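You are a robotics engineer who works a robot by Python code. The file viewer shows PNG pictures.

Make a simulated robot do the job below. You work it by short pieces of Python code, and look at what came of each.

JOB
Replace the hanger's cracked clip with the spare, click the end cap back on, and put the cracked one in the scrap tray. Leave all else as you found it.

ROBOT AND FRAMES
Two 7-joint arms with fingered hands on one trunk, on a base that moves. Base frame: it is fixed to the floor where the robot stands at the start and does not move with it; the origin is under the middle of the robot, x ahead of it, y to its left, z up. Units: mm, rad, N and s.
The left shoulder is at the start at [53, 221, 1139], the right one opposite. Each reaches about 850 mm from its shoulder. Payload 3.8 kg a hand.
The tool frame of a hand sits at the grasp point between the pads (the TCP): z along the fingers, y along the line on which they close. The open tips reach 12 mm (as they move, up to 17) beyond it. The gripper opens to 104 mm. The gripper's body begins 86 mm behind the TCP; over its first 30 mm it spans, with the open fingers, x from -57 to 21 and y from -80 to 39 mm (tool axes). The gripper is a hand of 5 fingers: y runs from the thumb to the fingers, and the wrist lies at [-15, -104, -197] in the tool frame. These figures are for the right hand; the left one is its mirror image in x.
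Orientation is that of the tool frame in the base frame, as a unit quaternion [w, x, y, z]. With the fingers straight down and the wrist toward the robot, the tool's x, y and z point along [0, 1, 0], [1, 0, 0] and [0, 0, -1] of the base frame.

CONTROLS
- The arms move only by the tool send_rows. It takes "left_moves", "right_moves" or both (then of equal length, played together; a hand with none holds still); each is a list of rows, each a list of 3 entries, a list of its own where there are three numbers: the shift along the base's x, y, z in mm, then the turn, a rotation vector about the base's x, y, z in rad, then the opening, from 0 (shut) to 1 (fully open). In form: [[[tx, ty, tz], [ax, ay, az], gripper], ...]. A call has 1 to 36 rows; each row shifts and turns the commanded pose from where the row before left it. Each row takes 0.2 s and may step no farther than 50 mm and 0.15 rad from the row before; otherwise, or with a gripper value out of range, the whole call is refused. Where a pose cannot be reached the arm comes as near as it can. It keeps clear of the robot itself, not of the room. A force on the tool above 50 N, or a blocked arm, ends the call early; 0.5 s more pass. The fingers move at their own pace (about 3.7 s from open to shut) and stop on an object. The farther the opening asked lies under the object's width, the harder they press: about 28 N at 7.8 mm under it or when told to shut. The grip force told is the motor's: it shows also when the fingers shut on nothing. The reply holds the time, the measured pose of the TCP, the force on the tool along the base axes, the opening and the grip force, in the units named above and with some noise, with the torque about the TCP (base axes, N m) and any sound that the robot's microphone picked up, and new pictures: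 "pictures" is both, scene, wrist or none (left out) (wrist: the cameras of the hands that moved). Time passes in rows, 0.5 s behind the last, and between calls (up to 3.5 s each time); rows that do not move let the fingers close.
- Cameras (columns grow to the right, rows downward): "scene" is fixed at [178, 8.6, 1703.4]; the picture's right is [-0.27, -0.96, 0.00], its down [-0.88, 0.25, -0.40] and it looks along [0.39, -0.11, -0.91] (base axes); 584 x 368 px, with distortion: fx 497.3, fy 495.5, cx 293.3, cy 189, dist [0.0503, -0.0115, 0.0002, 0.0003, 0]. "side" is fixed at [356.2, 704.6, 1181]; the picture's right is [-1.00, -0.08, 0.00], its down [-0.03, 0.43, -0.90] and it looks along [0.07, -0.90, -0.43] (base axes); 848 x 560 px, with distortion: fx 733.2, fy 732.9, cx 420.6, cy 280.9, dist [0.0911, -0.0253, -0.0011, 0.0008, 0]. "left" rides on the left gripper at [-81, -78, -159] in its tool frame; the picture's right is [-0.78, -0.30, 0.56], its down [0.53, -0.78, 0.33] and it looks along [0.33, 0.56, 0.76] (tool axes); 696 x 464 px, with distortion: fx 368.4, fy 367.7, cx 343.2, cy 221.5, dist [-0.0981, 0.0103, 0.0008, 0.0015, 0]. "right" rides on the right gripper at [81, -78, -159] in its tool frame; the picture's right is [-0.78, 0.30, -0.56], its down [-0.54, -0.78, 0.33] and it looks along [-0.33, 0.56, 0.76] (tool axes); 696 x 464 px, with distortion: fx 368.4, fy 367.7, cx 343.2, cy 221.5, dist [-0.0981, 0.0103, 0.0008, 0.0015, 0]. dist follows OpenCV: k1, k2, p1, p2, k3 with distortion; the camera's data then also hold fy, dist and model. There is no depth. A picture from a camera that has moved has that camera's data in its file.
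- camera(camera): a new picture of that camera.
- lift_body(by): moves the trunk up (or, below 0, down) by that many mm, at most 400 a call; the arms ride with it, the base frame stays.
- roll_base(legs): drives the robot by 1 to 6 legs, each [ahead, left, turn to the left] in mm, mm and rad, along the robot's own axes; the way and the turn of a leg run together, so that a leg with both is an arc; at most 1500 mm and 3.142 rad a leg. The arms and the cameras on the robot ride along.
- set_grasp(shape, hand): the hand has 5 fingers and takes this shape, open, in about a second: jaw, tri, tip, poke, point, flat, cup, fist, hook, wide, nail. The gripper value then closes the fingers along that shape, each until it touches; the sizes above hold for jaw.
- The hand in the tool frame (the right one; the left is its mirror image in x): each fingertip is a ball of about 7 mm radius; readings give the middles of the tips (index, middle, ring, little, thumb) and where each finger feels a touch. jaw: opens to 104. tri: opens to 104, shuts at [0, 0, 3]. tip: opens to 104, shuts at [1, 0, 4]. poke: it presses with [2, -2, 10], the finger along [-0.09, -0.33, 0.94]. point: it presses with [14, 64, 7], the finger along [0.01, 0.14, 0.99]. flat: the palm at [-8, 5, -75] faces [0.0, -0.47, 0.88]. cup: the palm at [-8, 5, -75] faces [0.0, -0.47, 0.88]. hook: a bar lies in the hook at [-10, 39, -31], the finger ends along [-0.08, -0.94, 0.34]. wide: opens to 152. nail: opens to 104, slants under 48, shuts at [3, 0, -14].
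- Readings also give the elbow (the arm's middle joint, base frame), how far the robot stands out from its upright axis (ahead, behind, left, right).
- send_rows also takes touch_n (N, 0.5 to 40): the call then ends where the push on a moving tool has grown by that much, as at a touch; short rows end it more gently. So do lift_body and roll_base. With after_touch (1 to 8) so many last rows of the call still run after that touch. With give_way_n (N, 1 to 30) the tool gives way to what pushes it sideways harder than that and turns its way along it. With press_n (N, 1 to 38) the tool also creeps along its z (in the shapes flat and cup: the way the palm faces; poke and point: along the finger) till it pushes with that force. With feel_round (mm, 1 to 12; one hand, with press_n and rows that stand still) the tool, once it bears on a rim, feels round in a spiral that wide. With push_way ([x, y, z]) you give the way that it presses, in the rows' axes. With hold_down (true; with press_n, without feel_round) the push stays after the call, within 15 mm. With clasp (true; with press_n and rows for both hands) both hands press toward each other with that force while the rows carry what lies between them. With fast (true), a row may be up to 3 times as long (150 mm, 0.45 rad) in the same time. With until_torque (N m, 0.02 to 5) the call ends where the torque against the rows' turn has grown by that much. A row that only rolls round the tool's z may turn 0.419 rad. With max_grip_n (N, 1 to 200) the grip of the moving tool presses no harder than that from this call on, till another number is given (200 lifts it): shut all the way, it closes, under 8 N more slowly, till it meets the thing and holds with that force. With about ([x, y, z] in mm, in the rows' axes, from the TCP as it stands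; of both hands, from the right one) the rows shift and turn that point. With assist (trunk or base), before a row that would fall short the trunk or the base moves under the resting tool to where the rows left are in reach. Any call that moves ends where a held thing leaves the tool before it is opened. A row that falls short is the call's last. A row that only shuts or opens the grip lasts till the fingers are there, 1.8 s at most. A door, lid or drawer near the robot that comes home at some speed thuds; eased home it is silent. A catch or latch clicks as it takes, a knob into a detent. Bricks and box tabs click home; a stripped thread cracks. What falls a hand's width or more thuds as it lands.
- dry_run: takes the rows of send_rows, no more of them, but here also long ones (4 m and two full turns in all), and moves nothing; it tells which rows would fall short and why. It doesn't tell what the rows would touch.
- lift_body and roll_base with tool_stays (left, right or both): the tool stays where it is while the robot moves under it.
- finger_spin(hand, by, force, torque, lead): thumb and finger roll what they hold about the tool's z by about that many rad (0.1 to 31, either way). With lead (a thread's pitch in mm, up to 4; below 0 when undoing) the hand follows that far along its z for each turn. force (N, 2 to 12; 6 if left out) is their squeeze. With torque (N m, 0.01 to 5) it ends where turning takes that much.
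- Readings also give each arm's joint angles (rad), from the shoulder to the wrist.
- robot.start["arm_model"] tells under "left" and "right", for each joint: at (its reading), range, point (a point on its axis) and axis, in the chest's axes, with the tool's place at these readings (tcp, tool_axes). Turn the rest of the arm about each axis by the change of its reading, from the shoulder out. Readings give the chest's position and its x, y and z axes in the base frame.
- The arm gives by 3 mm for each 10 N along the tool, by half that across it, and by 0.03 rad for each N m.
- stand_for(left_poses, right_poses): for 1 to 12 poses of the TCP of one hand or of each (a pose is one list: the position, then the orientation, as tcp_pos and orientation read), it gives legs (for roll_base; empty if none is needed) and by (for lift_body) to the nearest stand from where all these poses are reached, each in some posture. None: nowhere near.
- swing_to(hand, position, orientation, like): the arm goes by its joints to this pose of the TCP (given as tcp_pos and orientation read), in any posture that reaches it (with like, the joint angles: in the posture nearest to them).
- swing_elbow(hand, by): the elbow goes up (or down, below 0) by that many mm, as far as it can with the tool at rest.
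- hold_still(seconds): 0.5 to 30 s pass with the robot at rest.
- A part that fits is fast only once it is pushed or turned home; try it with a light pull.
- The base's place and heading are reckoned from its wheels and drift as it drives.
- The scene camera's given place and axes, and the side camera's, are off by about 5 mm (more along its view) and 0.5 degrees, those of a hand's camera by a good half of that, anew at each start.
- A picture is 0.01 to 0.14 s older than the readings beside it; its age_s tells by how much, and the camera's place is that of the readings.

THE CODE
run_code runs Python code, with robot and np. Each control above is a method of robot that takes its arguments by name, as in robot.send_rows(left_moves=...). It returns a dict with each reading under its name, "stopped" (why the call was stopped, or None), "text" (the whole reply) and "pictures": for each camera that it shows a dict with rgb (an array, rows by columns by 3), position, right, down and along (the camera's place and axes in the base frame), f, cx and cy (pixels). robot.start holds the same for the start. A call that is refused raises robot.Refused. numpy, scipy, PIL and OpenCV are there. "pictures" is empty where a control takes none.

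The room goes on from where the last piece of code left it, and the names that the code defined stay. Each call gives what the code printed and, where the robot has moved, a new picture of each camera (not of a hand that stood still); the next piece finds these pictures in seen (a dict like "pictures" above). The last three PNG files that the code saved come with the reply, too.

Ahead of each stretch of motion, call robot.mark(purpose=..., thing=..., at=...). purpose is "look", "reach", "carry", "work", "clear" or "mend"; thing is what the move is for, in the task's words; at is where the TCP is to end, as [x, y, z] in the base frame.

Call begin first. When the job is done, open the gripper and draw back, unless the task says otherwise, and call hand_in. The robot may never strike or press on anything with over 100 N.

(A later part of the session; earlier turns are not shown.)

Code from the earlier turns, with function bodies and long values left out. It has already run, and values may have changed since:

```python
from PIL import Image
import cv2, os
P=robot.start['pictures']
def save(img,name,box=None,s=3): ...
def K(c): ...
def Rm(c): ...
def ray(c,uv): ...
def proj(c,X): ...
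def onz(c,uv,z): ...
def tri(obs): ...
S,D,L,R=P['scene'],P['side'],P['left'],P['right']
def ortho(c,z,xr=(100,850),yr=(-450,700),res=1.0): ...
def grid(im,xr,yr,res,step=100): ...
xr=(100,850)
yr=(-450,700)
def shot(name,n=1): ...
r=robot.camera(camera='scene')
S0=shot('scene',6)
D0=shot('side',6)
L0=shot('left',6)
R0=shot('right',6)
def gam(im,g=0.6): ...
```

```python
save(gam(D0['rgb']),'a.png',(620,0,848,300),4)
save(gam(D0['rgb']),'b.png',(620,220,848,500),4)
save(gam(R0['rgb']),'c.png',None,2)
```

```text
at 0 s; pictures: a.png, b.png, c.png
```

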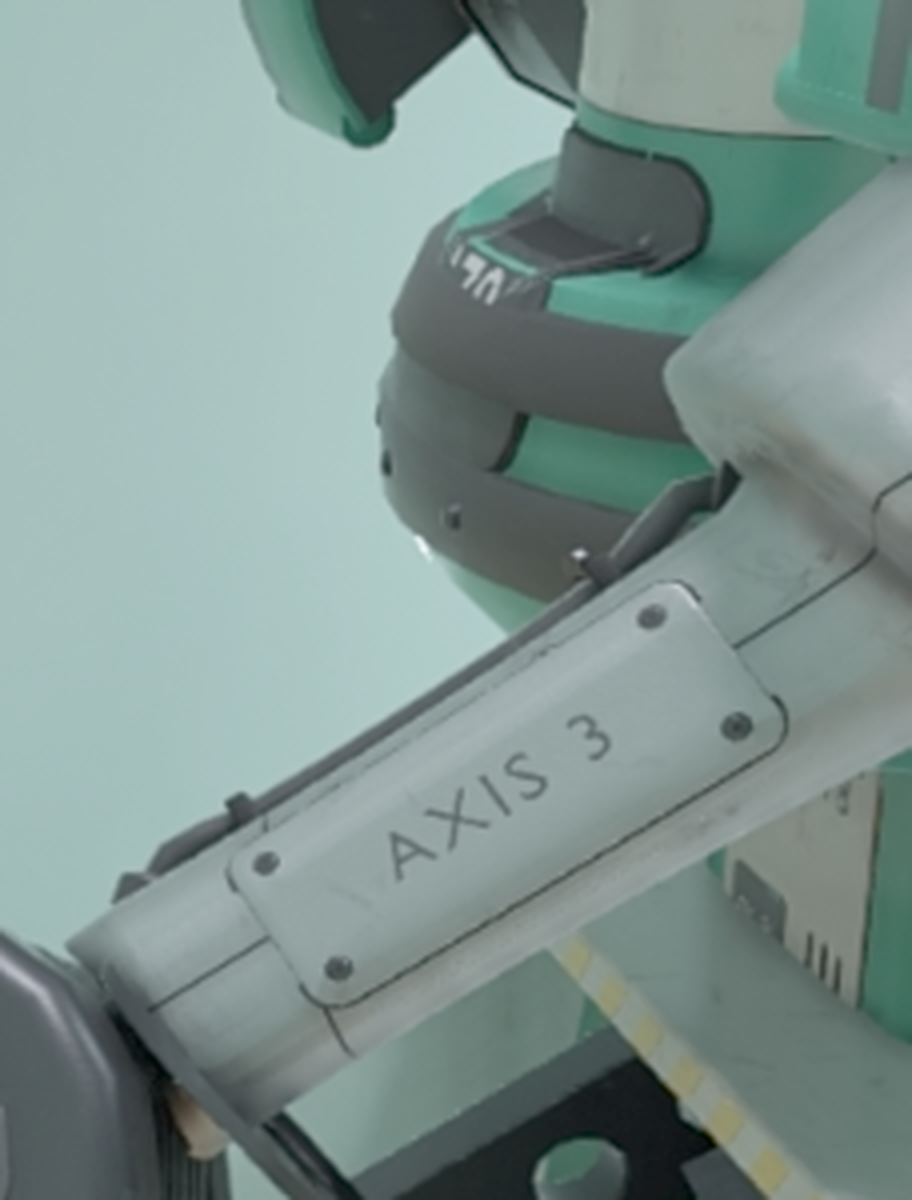

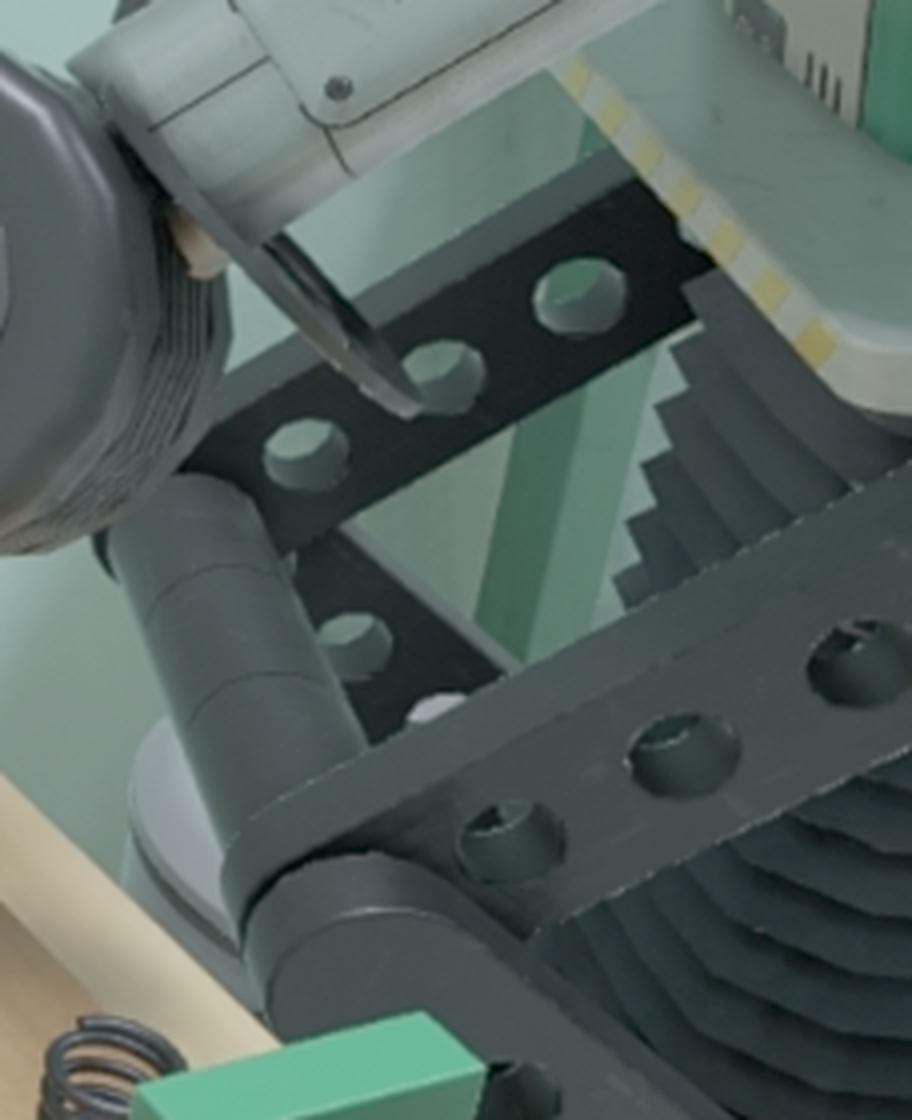

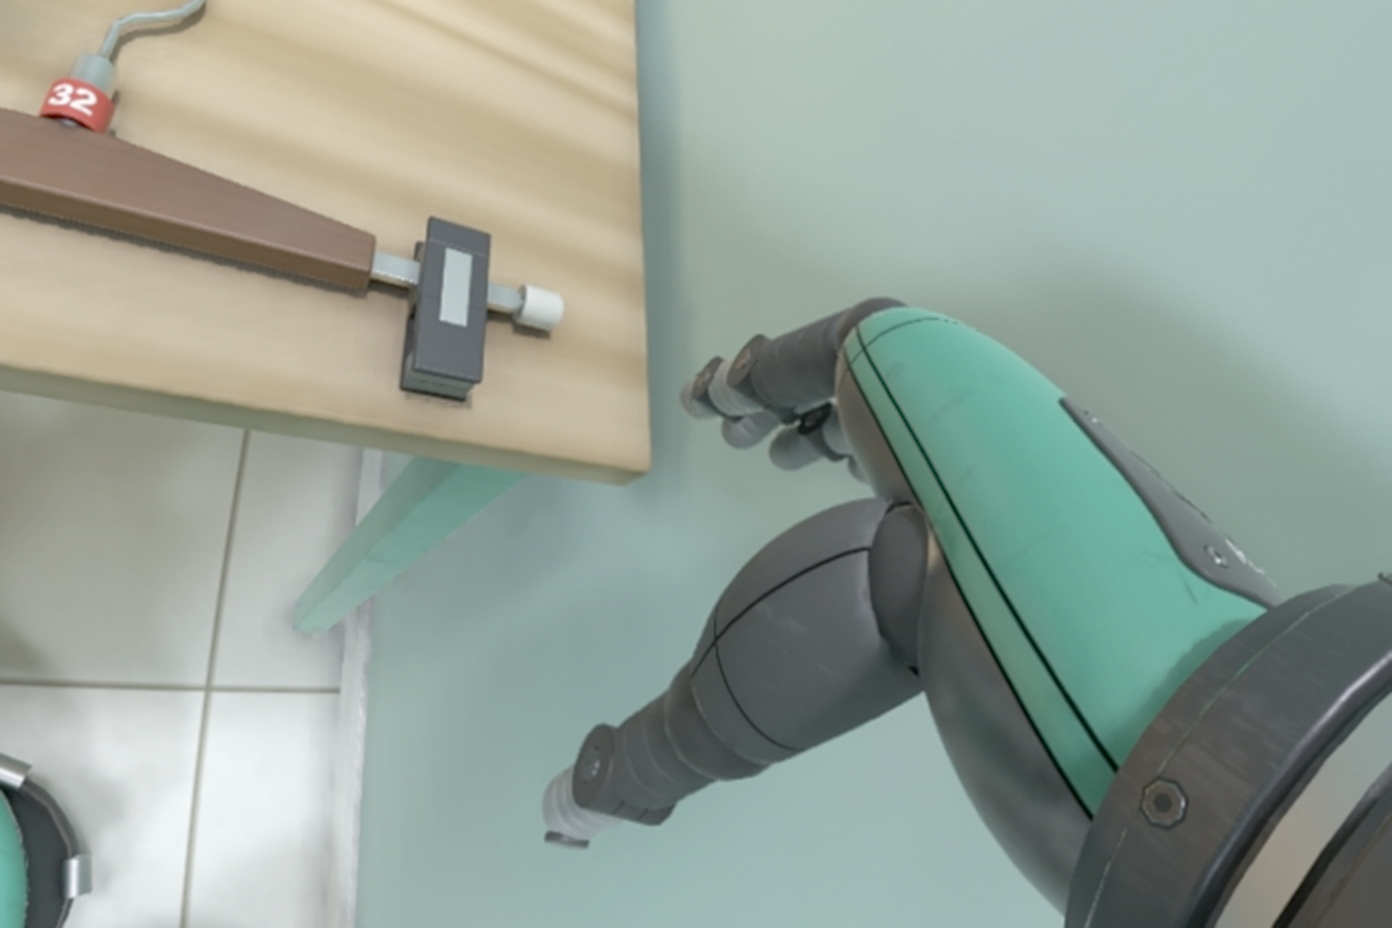

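```python
from scipy.spatial.transform import Rotation as Rot, Slerp
from scipy.optimize import least_squares
AM=robot.start['arm_model']
st=robot.start
def q2R(q): return Rot.from_quat([q[1],q[2],q[3],q[0]]).as_matrix()
def R2q(M):
    x,y,z,w=Rot.from_matrix(M).as_quat(); return [float(w),float(x),float(y),float(z)]
def rv(v): return Rot.from_rotvec(np.array(v,float)).as_matrix()
def fk(hand,q,chest=None):
    m=AM[hand]
    if chest is None: chest=(np.array(st['chest position']),np.array(st['chest axes']).T)
    Rr=np.eye(3);t=np.zeros(3);pts=[]
    for i in range(7):
        p=np.array(m['point'][i]);a=np.array(m['axis'][i]);a=a/np.linalg.norm(a)
        pts.append(Rr@p+t)
        Ri=rv(a*(q[i]-m['at'][i]));ti=p-Ri@p
        t=Rr@ti+t;Rr=Rr@Ri
    tcp=Rr@np.array(m['tcp'])+t;Rt=Rr@np.array(m['tool_axes']).T
    c,C=chest
    return C@tcp+c,C@Rt,np.array([C@p+c for p in pts])
def ik(hand,p,Rt,q0,chest=None,w=3.0):
    rg=np.array(AM[hand]['range']);q0=np.clip(q0,rg[:,0]+.021,rg[:,1]-.021)
    def f(q):
        a,b,_=fk(hand,q,chest)
        return np.r_[a-p,300*Rot.from_matrix(b@Rt.T).as_rotvec(),w*0.1*(q-q0)]
    s=least_squares(f,q0,bounds=(rg[:,0]+.02,rg[:,1]-.02),max_nfev=60)
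    return s.x,np.linalg.norm(s.fun[:6])
for h in('left','right'):
    a,b,pts=fk(h,st[h+'_joint angles']);print(a,pts)
# room
print('edge',[onz(R0,p,785) for p in[(0,183),(160,209),(325,235),(318,0)]])
print('edge side',[onz(D0,p,785) for p in[(410,208.3),(160,235),(565,360),(680,468)]])
print('wall foot R',[onz(R0,p,0) for p in[(181,228),(172,320),(166,460)]])
print('wall foot S',[onz(S0,p,0) for p in[(382,268),(478,366)]])
print('base bit',[onz(R0,(45,440),z) for z in(50,150,250)],[onz(R0,(0,378),z) for z in(50,150,250)],[onz(S0,(350,365),z) for z in(50,150,250)])
print('wheel side',[onz(D0,(653,420),z) for z in(50,150,250,350)])
print('knee',[ray(D0,(683,450))[0]+ray(D0,(683,450))[1]*t for t in(700,800,900)])
```

```text
[561.24  -8.66 915.49] [[  52.48  151.2  1137.45]
 [  52.48  220.2  1137.46]
 [ 111.95  223.29 1073.16]
 [ 268.1   212.02  938.43]
 [ 343.44  145.43  980.79]
 [ 456.92    6.16 1112.91]
 [ 489.96    6.25 1068.91]]
[ 375.38 -375.79  880.39] [[  52.48 -153.   1137.42]
 [  52.5  -222.   1137.52]
 [  43.75 -289.58 1192.48]
 [  47.57 -459.74 1309.59]
 [ 129.89 -454.26 1238.29]
 [ 270.98 -390.59 1077.68]
 [ 304.04 -390.67 1033.7 ]]
edge [array([ 365.15, -189.85,  785.  ]), array([ 404.74, -274.37,  785.  ]), array([ 461.58, -395.38,  785.  ]), array([ 739.34, -270.33,  785.  ])]
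edge side [array([ 463.93, -400.38,  785.  ]), array([ 811.41, -254.19,  785.  ]), array([261.72,  46.37, 785.  ]), array([185.76, 206.87, 785.  ])]
wall foot R [array([ 716.63, -289.3 ,    0.  ]), array([ 483.78, -396.45,    0.  ]), array([ 186.27, -541.82,    0.  ])]
wall foot S [array([ 529.27, -410.28,    0.  ]), array([ 146.54, -595.85,    0.  ])]
base bit [array([ 144.34, -283.05,   50.  ]), array([ 159.82, -284.19,  150.  ]), array([ 175.29, -285.34,  250.  ])] [array([ 213.46, -144.31,   50.  ]), array([ 221.96, -159.46,  150.  ]), array([ 230.46, -174.61,  250.  ])] [array([ 253.76, -196.15,   50.  ]), array([ 249.18, -183.77,  150.  ]), array([ 244.6 , -171.38,  250.  ])]
wheel side [array([-107.42, -900.25,   50.  ]), array([ -66.42, -758.35,  150.  ]), array([ -25.43, -616.46,  250.  ]), array([  15.56, -474.56,  350.  ])]
knee [array([172.17, 166.74, 772.54]), array([145.87,  89.91, 714.19]), array([119.58,  13.07, 655.84])]
at 0 s; pictures: none, as the robot has not moved
```

```python
TH=np.radians(24.7)
Nn=np.array([np.cos(TH),np.sin(TH),0]);Uu=np.array([-np.sin(TH),np.cos(TH),0]);Zz=np.array([0,0,1.])
RT=np.array([Nn,Uu,Zz]).T
def T(p): return np.array(p,float)@RT      # base -> table (n,u,z)
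def B(p): return np.array(p,float)@RT.T
Rd=np.array([[0,1,0],[1,0,0],[0,0,-1.]]).T
def Rz(d): return rv([0,0,np.radians(d)])
def Ry(d): return rv([0,np.radians(d),0])
def Rx(d): return rv([np.radians(d),0,0])
cur=dict(st);G={'left':1.0,'right':1.0}
def upd(r):
    for k,v in r.items():
        if k!='pictures': cur[k]=v
    return r
def pose(h): return np.array(cur[h+'_tcp_pos'],float),q2R(cur[h+'_orientation'])
def chest(): return np.array(cur['chest position']),np.array(cur['chest axes']).T
from scipy.interpolate import PchipInterpolator
def path(h,wps,n=None,v=35,w=0.11,start=None,g0=None):
    """wps: list of (pos,R,grip); smooth rows through them"""
    p0,R0_=start if start is not None else pose(h)
    ps=[p0];Rs=[R0_];gs=[G[h] if g0 is None else g0]
    for p,Rr,g in wps:
        ps.append(np.array(p,float) if p is not None else ps[-1]);Rs.append(Rr if Rr is not None else Rs[-1]);gs.append(g if g is not None else gs[-1])
    d=[max(np.linalg.norm(ps[i+1]-ps[i])/v,Rot.from_matrix(Rs[i+1]@Rs[i].T).magnitude()/w,0.3) for i in range(len(wps))]
    s=np.r_[0,np.cumsum(d)]
    if n is None: n=int(np.ceil(s[-1]))+2
    wt=np.minimum(1,np.minimum(np.arange(1,n+1),np.arange(n,0,-1))/3.);t=np.r_[0,np.cumsum(wt)];t=np.clip(t/t[-1]*s[-1],0,s[-1])
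    pp=PchipInterpolator(s,np.array(ps))(t);RR=Slerp(s,Rot.from_matrix(np.array(Rs)))(t);gg=np.interp(t,s,gs)
    return [[(pp[i+1]-pp[i]).tolist(),(RR[i+1]*RR[i].inv()).as_rotvec().tolist(),float(gg[i+1])] for i in range(n)]
def sim(h,rows,q=None,ch=None,every=3,start=None):
    p,Rr=start if start is not None else pose(h);q=np.array(cur[h+'_joint angles'] if q is None else q);ch=ch or chest()
    for i,r in enumerate(rows):
        p=p+r[0];Rr=rv(r[1])@Rr;q,e=ik(h,p,Rr,q,ch)
        if i%every==0 or i==len(rows)-1:
            pts=fk(h,q,ch)[2];print(i,'e%.1f'%e,q,'elb',T(pts[3]).round(),'wr',T(pts[5]).round(),'tcp',T(p).round())
    return q
RlookL=Rz(95)@Ry(-45)@Rd;RlookR=Rz(15)@Ry(70)@Rd
lm=path('left',[([480,150,1060],Rz(40)@Ry(-25)@Rd,1),([380,400,1180],RlookL,1)],n=20)
rm=path('right',[([110,-380,1000],RlookR,1)],n=20)
sim('left',lm);sim('right',rm)
r=robot.dry_run(left_moves=lm,right_moves=rm);print({k:v for k,v in r.items()})
```

```text
0 e0.0 [ 0.9   0.04 -0.68  1.72  0.07 -1.77  0.71] elb [333.  83. 938.] wr [ 412. -181. 1118.] tcp [ 506. -236.  923.]
3 e0.0 [ 0.9   0.11 -0.7   1.94 -0.11 -1.98  0.82] elb [341. 100. 939.] wr [ 370. -148. 1154.] tcp [ 502. -180.  975.]
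6 e0.0 [ 0.69 -0.17 -0.53  2.12 -0.78 -1.99  0.49] elb [267.  50. 906.] wr [ 336. -117. 1182.] tcp [ 499. -112. 1029.]
9 e0.0 [ 0.69 -0.21 -0.49  2.21 -1.13 -1.99  0.4 ] elb [262.  41. 908.] wr [ 324.  -92. 1203.] tcp [ 499.  -41. 1074.]
12 e0.0 [ 0.77 -0.18 -0.42  2.21 -1.4  -1.99  0.29] elb [282.  41. 920.] wr [ 339.  -73. 1224.] tcp [ 501.   36. 1114.]
15 e0.0 [ 0.85 -0.06 -0.3   2.2  -1.55 -1.97  0.23] elb [318.  67. 932.] wr [ 375.  -41. 1238.] tcp [ 506.  118. 1150.]
18 e0.0 [ 0.89  0.08 -0.17  2.15 -1.61 -1.92  0.25] elb [345. 104. 941.] wr [ 420.    2. 1245.] tcp [ 512.  195. 1177.]
19 e0.0 [ 0.89  0.1  -0.15  2.14 -1.62 -1.91  0.26] elb [348. 109. 942.] wr [ 426.    9. 1246.] tcp [ 512.  205. 1180.]
0 e0.0 [ 0.27  2.31 -0.69  2.4   0.83 -0.27  1.32] elb [-140. -432. 1321.] wr [  84. -467. 1083.] tcp [ 181. -496.  883.]
3 e0.0 [ 0.31  2.45 -0.66  2.43  1.66 -0.32  0.56] elb [-138. -402. 1351.] wr [  83. -466. 1115.] tcp [ 144. -480.  901.]
6 e0.0 [ 0.45  2.44 -0.66  2.44  1.94 -0.64  0.26] elb [-165. -392. 1346.] wr [  85. -463. 1143.] tcp [ 104. -462.  920.]
9 e0.0 [ 0.48  2.47 -0.62  2.44  2.07 -0.88  0.14] elb [-170. -381. 1351.] wr [  88. -458. 1162.] tcp [  63. -444.  940.]
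12 e0.0 [ 0.48  2.51 -0.59  2.45  2.16 -1.08  0.06] elb [-168. -371. 1360.] wr [  90. -452. 1172.] tcp [  22. -427.  960.]
15 e0.0 [ 0.47  2.55 -0.57  2.48  2.19 -1.26  0.01] elb [-164. -364. 1366.] wr [  90. -443. 1173.] tcp [ -18. -409.  980.]
18 e5.8 [ 1.23  2.03 -1.04  2.49  1.91 -1.99  0.28] elb [-238. -436. 1201.] wr [  90. -439. 1166.] tcp [ -54. -393.  998.]
19 e7.3 [ 1.18  2.04 -1.01  2.49  1.92 -1.99  0.27] elb [-237. -435. 1207.] wr [  90. -439. 1165.] tcp [ -59. -391. 1000.]
{'stopped': None, 'text': 'right hand would fall short: row 20 (row 20: joint 4 at its end (1 is at the shoulder); short by 7.0 mm and 0.017 rad; the last pose is in reach with the trunk moved by 50.0 mm; with assist the robot looks for a place from which the rows are in reach)\nleft fingertips at the last pose, as now bent (base frame): [[382.0, 444.0, 1219.0], [365.0, 444.0, 1219.0], [348.0, 440.0, 1223.0], [335.0, 423.0, 1234.0], [383.0, 360.0, 1137.0]]\nright fingertips at the last pose, as now bent (base frame): [[124.0, -370.0, 945.0], [128.0, -386.0, 944.0], [136.0, -402.0, 945.0], [157.0, -412.0, 953.0], [88.0, -385.0, 1055.0]]', 'right hand would fall short': 'row 20 (row 20: joint 4 at its end (1 is at the shoulder); short by 7.0 mm and 0.017 rad; the last pose is in reach with the trunk moved by 50.0 mm; with assist the robot looks for a place from which the rows are in reach)', 'left fingertips at the last pose, as now bent (base frame)': [[382.0, 444.0, 1219.0], [365.0, 444.0, 1219.0], [348.0, 440.0, 1223.0], [335.0, 423.0, 1234.0], [383.0, 360.0, 1137.0]], 'right fingertips at the last pose, as now bent (base frame)': [[124.0, -370.0, 945.0], [128.0, -386.0, 944.0], [136.0, -402.0, 945.0], [157.0, -412.0, 953.0], [88.0, -385.0, 1055.0]], 'pictures': {}}
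at 0 s; pictures: scene, side
```

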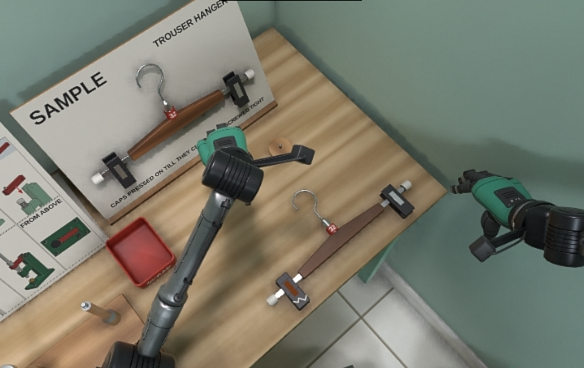

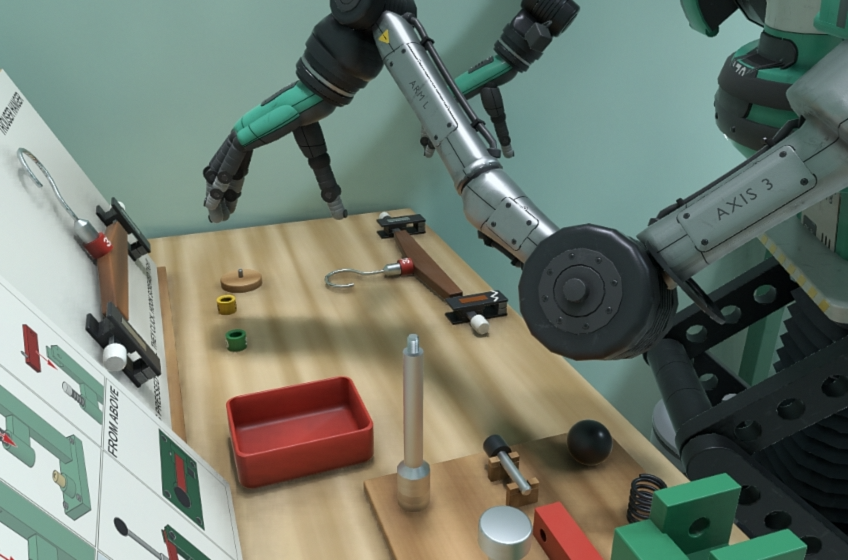

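```python
WR={'right':np.array([-15,-104,-197.]),'left':np.array([15,-104,-197.])}
CAMT={}
for h,c in(('left',L0),('right',R0)):
    p,Rr=pose(h);CAMT[h]=(Rr.T@(c['position']-p),Rm(c)@Rr)
def vcam(h,p,Rr):
    c=dict(L0 if h=='left' else R0);t,M=CAMT[h];c['position']=np.array(p)+Rr@t;M=M@Rr.T;c['right'],c['down'],c['along']=M;return c
def wire(c,polys,im=None,s=1,th=1):
    im=c['rgb'].copy() if im is None else im
    for poly,col in polys:
        poly=np.array(poly,float)
        for a,b in zip(poly[:-1],poly[1:]):
            X=np.linspace(a,b,30);Xc=(X-c['position'])@Rm(c).T;ok=(Xc[:,2]>10)&(np.hypot(Xc[:,0],Xc[:,1])<1.5*Xc[:,2]);uv=(proj(c,X)+.5)*s-.5
            for i in range(29):
                if ok[i] and ok[i+1]: cv2.line(im,tuple((uv[i]*16).astype(int).tolist()),tuple((uv[i+1]*16).astype(int).tolist()),col,th,cv2.LINE_AA,4)
    return im
def rect(n0,n1,u0,u1,z): return B([[n0,u0,z],[n0,u1,z],[n1,u1,z],[n1,u0,z],[n0,u0,z]])
polys=[(rect(255,740,-555,1000,785),(255,0,0)),(rect(255,740,300,700,785),(255,128,0)),(rect(-420,-1000,-555,-100,785),(0,0,255)),(rect(-420,255,-555,1500,0),(255,255,0))]
RlookR=Rz(5)@Ry(82)@Rd
pR=np.array([290,-365,1085])-RlookR@WR['right'];print(pR)
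Rmid=Rz(2)@Ry(41)@Rd;pm=np.array([282,-375,1082])-Rmid@WR['right']
RlookL=Rz(105)@Ry(-42)@Rd;pL=np.array([380,400,1180.])
Image.fromarray(np.hstack([wire(vcam('left',pL,RlookL),polys),wire(vcam('right',pR,RlookR),polys)])).save('a.png')
lm=path('left',[([530,200,1060],Rz(45)@Ry(-28)@Rd,1),(pL,RlookL,1)],n=20)
rm=path('right',[(pm,Rmid,1),(pR,RlookR,1)],n=20)
sim('left',lm);sim('right',rm)
print(robot.dry_run(left_moves=lm,right_moves=rm)['text'])
```

```text
[ 108.77 -365.8   954.6 ]
0 e0.0 [ 0.9   0.05 -0.67  1.71  0.07 -1.76  0.7 ] elb [334.  84. 939.] wr [ 416. -179. 1118.] tcp [ 510. -234.  923.]
3 e0.0 [ 0.91  0.15 -0.66  1.89 -0.09 -1.92  0.8 ] elb [348. 110. 942.] wr [ 400. -141. 1149.] tcp [ 535. -168.  973.]
6 e0.0 [ 0.82  0.06 -0.52  2.02 -0.54 -1.99  0.66] elb [324.  97. 924.] wr [ 388. -108. 1174.] tcp [ 554.  -94. 1025.]
9 e0.0 [ 0.81  0.01 -0.43  2.06 -0.9  -1.99  0.58] elb [318.  86. 923.] wr [ 392.  -88. 1192.] tcp [ 567.  -23. 1070.]
12 e0.0 [ 0.86 -0.06 -0.32  2.02 -1.26 -1.99  0.45] elb [321.  65. 936.] wr [ 414.  -75. 1219.] tcp [ 564.   50. 1111.]
15 e0.0 [ 0.92 -0.03 -0.22  2.   -1.54 -1.99  0.36] elb [338.  71. 949.] wr [ 437.  -46. 1240.] tcp [ 544.  127. 1148.]
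18 e0.0 [ 0.97  0.07 -0.14  2.   -1.72 -1.99  0.31] elb [358.  97. 959.] wr [ 459.   -6. 1255.] tcp [ 516.  196. 1177.]
19 e0.0 [ 0.97  0.09 -0.13  2.   -1.74 -1.99  0.3 ] elb [360. 101. 960.] wr [ 462.    0. 1257.] tcp [ 512.  205. 1180.]
0 e0.0 [ 0.27  2.29 -0.69  2.4   0.82 -0.28  1.32] elb [-141. -435. 1317.] wr [  84. -467. 1079.] tcp [ 180. -494.  879.]
3 e0.0 [ 0.06  2.55 -0.6   2.42  1.38 -0.14  0.94] elb [ -78. -404. 1367.] wr [  85. -461. 1086.] tcp [ 141. -470.  870.]
6 e0.0 [ 0.16  2.42 -0.6   2.42  1.82 -0.48  0.46] elb [-111. -420. 1346.] wr [  92. -458. 1089.] tcp [  99. -446.  866.]
9 e0.0 [ 0.12  2.39 -0.56  2.4   1.96 -0.71  0.35] elb [-105. -429. 1339.] wr [  99. -459. 1082.] tcp [  58. -425.  865.]
12 e0.0 [ 0.06  2.39 -0.51  2.39  2.06 -0.92  0.29] elb [ -93. -433. 1337.] wr [ 107. -458. 1077.] tcp [  19. -407.  878.]
15 e0.0 [ 0.03  2.42 -0.48  2.38  2.16 -1.13  0.23] elb [ -84. -429. 1343.] wr [ 112. -456. 1080.] tcp [ -18. -391.  910.]
18 e0.0 [ 0.03  2.47 -0.48  2.4   2.24 -1.32  0.17] elb [ -77. -420. 1353.] wr [ 112. -453. 1085.] tcp [ -50. -379.  949.]
19 e0.0 [ 0.03  2.48 -0.48  2.4   2.25 -1.34  0.17] elb [ -76. -419. 1354.] wr [ 111. -453. 1085.] tcp [ -54. -378.  955.]
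every row is in reach
left fingertips at the last pose, as now bent (base frame): [[374.0, 445.0, 1217.0], [357.0, 442.0, 1217.0], [341.0, 435.0, 1221.0], [331.0, 417.0, 1233.0], [391.0, 359.0, 1140.0]]
right fingertips at the last pose, as now bent (base frame): [[113.0, -359.0, 898.0], [114.0, -376.0, 897.0], [119.0, -392.0, 897.0], [139.0, -406.0, 902.0], [98.0, -366.0, 1014.0]]
at 0 s; pictures: scene, side, a.png
```

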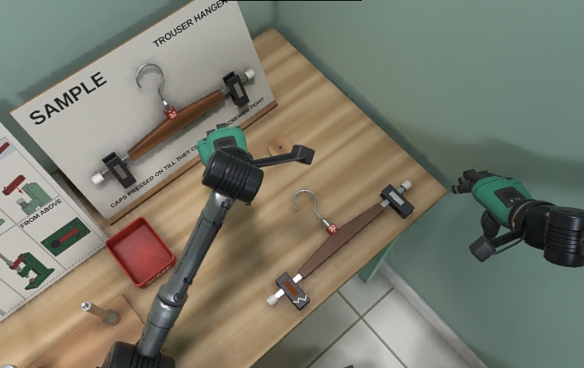

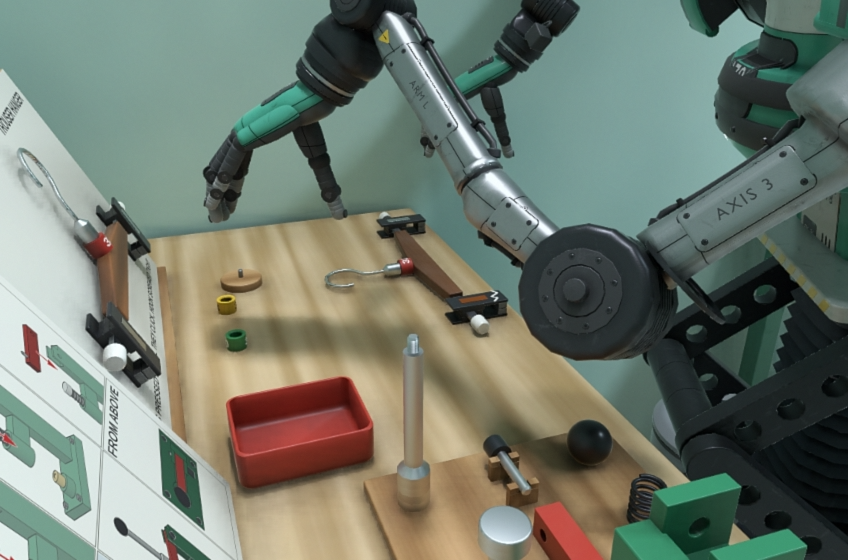

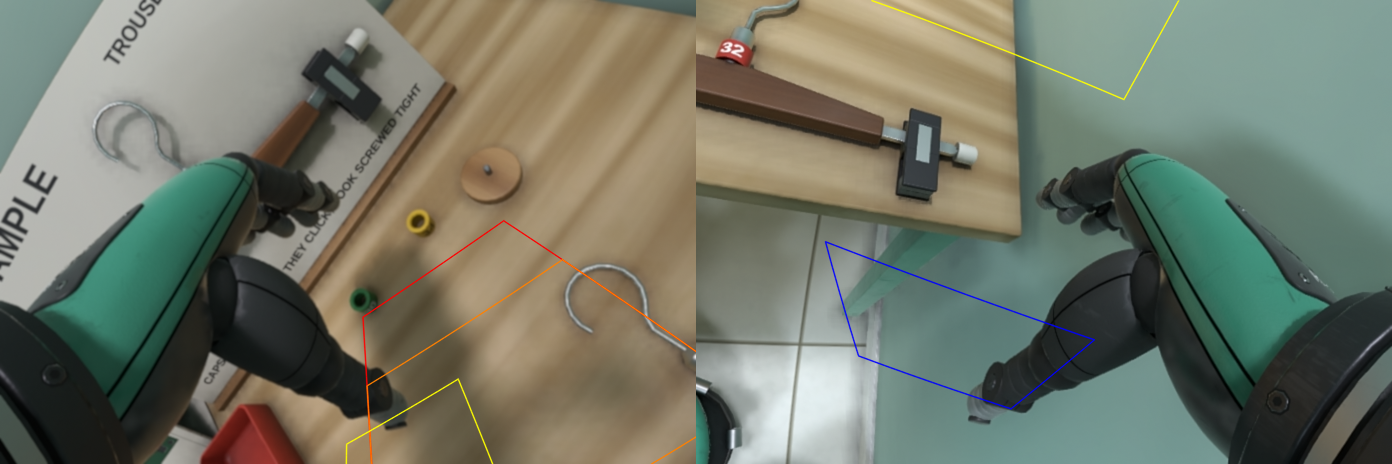

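```python
def show(r,h=None):
    upd(r)
    print('stopped:',r['stopped'],'t',r.get('time_s'))
    for k,v in r.items():
        if k in('pictures','text','stopped','time_s'): continue
        if h and (k.startswith('left_') or k.startswith('right_')) and not k.startswith(h): continue
        print(' ',k,v)
def send(lm=None,rm=None,quiet=False,**kw):
    a={}
    if lm is not None: a['left_moves']=lm
    if rm is not None: a['right_moves']=rm
    r=robot.send_rows(**a,**kw)
    if lm is not None: G['left']=lm[-1][2]
    if rm is not None: G['right']=rm[-1][2]
    if quiet: upd(r)
    else: show(r,None if (lm is not None and rm is not None) else('left' if lm is not None else 'right'))
    return r
RlookR=Rz(13)@Ry(82)@Rd;pR=np.array([290,-360,1090])-RlookR@WR['right']
Rmid=Rz(4)@Ry(41)@Rd;pm=np.array([282,-372,1084])-Rmid@WR['right']
RlookL=Rz(105)@Ry(-38)@Rd;pL=np.array([380,410,1190.])
lm=path('left',[([530,200,1075],Rz(45)@Ry(-28)@Rd,1),(pL,RlookL,1)],n=20)
rm=path('right',[(pm,Rmid,1),(pR,RlookR,1)],n=20)
robot.mark(purpose='look',thing='the spare clip',at=pL.tolist())
r=send(lm,rm)
```

```text
stopped: None t 4.5
  left_tcp_pos [379.1, 410.3, 1191.5]
  left_orientation [-0.042, -0.122, 0.938, 0.323]
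  left_contact_force [0.1, 0.1, 0.3]
  left_wrist_torque [0.02, 0.01, -0.03]
  left_opening 103.6
  left_grasp_force 0.2
  left_shape jaw
  left_fingertips [[-5.8, 58.1, 2.8], [10.7, 59.0, 3.8], [28.2, 60.0, 0.0], [43.1, 56.9, -18.6], [-0.1, -58.9, 2.4]]
  left_joint angles [1.037, 0.073, -0.077, 1.979, -1.714, -1.99, 0.269]
  left_elbow [298.3, 239.4, 976.1]
  right_tcp_pos [111.1, -385.9, 959.2]
  right_orientation [-0.407, 0.472, 0.59, -0.514]
  right_contact_force [-0.2, -0.4, -0.4]
  right_wrist_torque [0.01, 0.0, -0.01]
  right_opening 103.8
  right_grasp_force 0.0
  right_shape jaw
  right_fingertips [[5.9, 58.6, 2.8], [-10.7, 59.2, 4.2], [-27.9, 59.2, -0.2], [-42.6, 56.2, -19.5], [0.4, -59.1, 1.4]]
  right_joint angles [0.176, 2.302, -0.511, 2.41, 2.049, -1.525, 0.197]
  right_elbow [75.7, -448.9, 1322.9]
  left joints allow a turn about the tool's z of [1.92, -1.047]
  right joints allow a turn about the tool's z of [0.349, -2.443]
  trunk travel left (down, up) [-217.0, 239.0]
  robot x, y, heading [3.2, 1.0, -0.005]
  stands out [468.0, 371.0, 469.0, 525.0]
  chest position [15.3, 0.1, 1143.8]
  chest axes [[0.9885, 0.0, -0.1512], [0.0, 1.0, -0.0002], [0.1512, 0.0002, 0.9885]]
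at 5 s; pictures: scene, right, left, side
```

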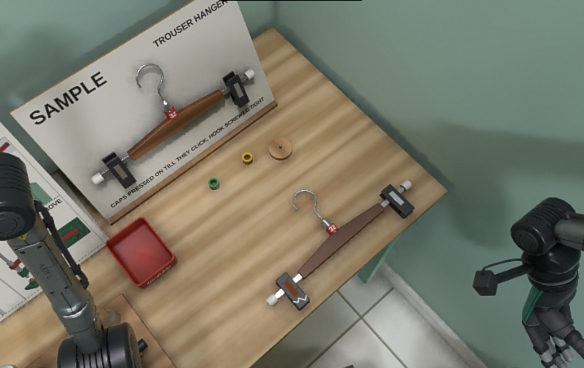

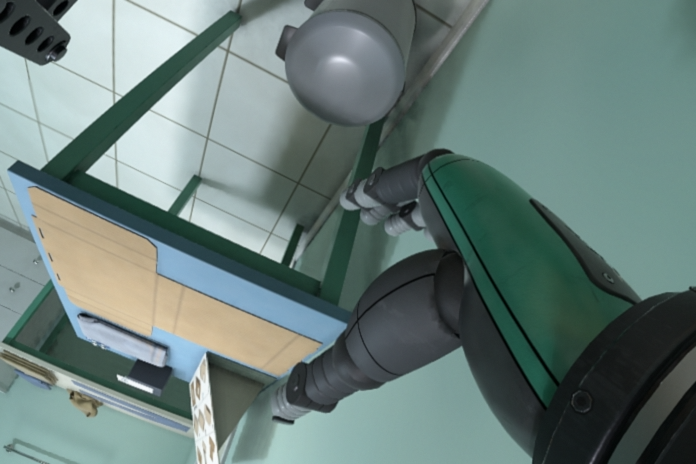

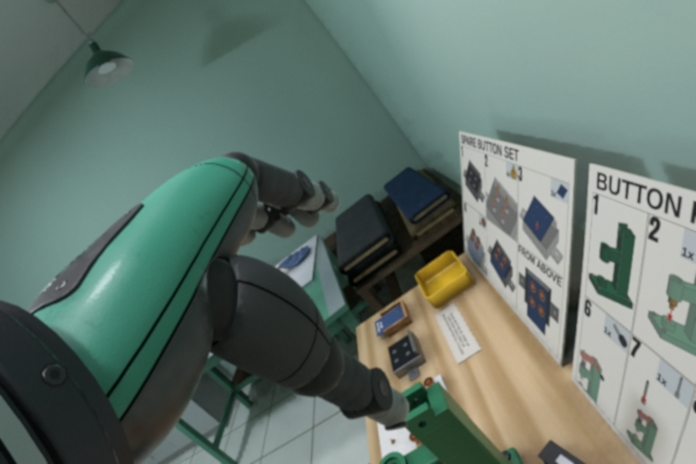

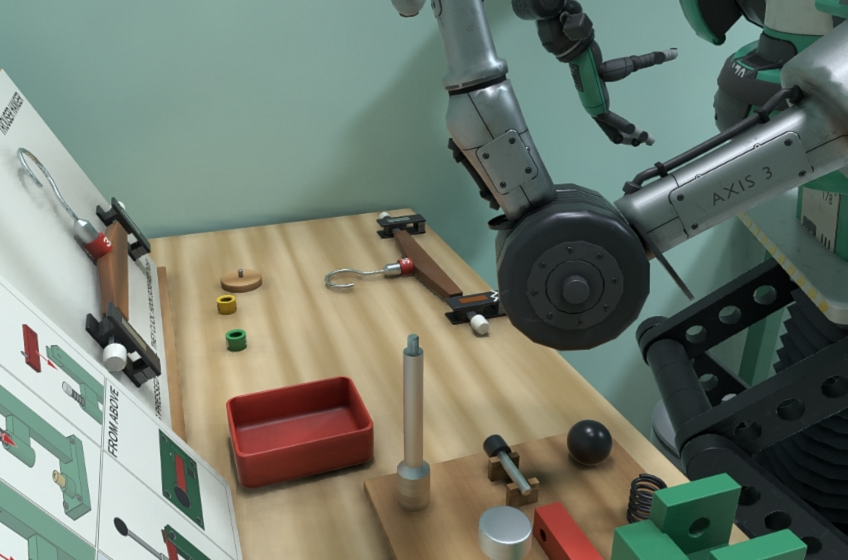

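```python
L1=shot('left',6);R1=shot('right',6);S1=shot('scene',6);D1=shot('side',4)
save(gam(L1['rgb'],.8),'a.png',(340,240,696,464),4.5)
save(gam(R1['rgb'],.8)[::-1,::-1],'b.png',(326,0,696,320),4)
save(gam(L1['rgb'],.8),'c.png',(160,130,480,464),4)
print(T(onz(L1,(560,455),805)),T(onz(L1,(551,440),805)),T(onz(L1,(538,456),805)),T(onz(L1,(355,328),785)),T(L1['position']))
for p in[(8,168),(352,312),(75,340),(190,380)]: print(T(onz(R1,p,785)))
for p in[(238,18),(196,177),(300,226),(375,122)]: print('leg',T(onz(R1,p,0)))
print('bin',[T(onz(R1,(345,65),z)) for z in (300,400)])
```

```text
[535.09 331.91 805.  ] [535.42 353.5  805.  ] [511.97 344.3  805.  ] [254.11 885.95 785.  ] [ 569.14   43.01 1267.6 ]
[-423.64   25.12  785.  ]
[-387.07 -531.51  785.  ]
[-1319.78    47.54   785.  ]
[-1215.89  -353.86   785.  ]
leg [-471.77  -14.37    0.  ]
leg [-1242.71     3.79     0.  ]
leg [-1238.68  -509.97     0.  ]
leg [-564.43 -533.36    0.  ]
bin [array([-287.39, -356.53,  300.  ]), array([-236.52, -355.48,  400.  ])]
at 5 s; pictures: a.png, b.png, c.png
```

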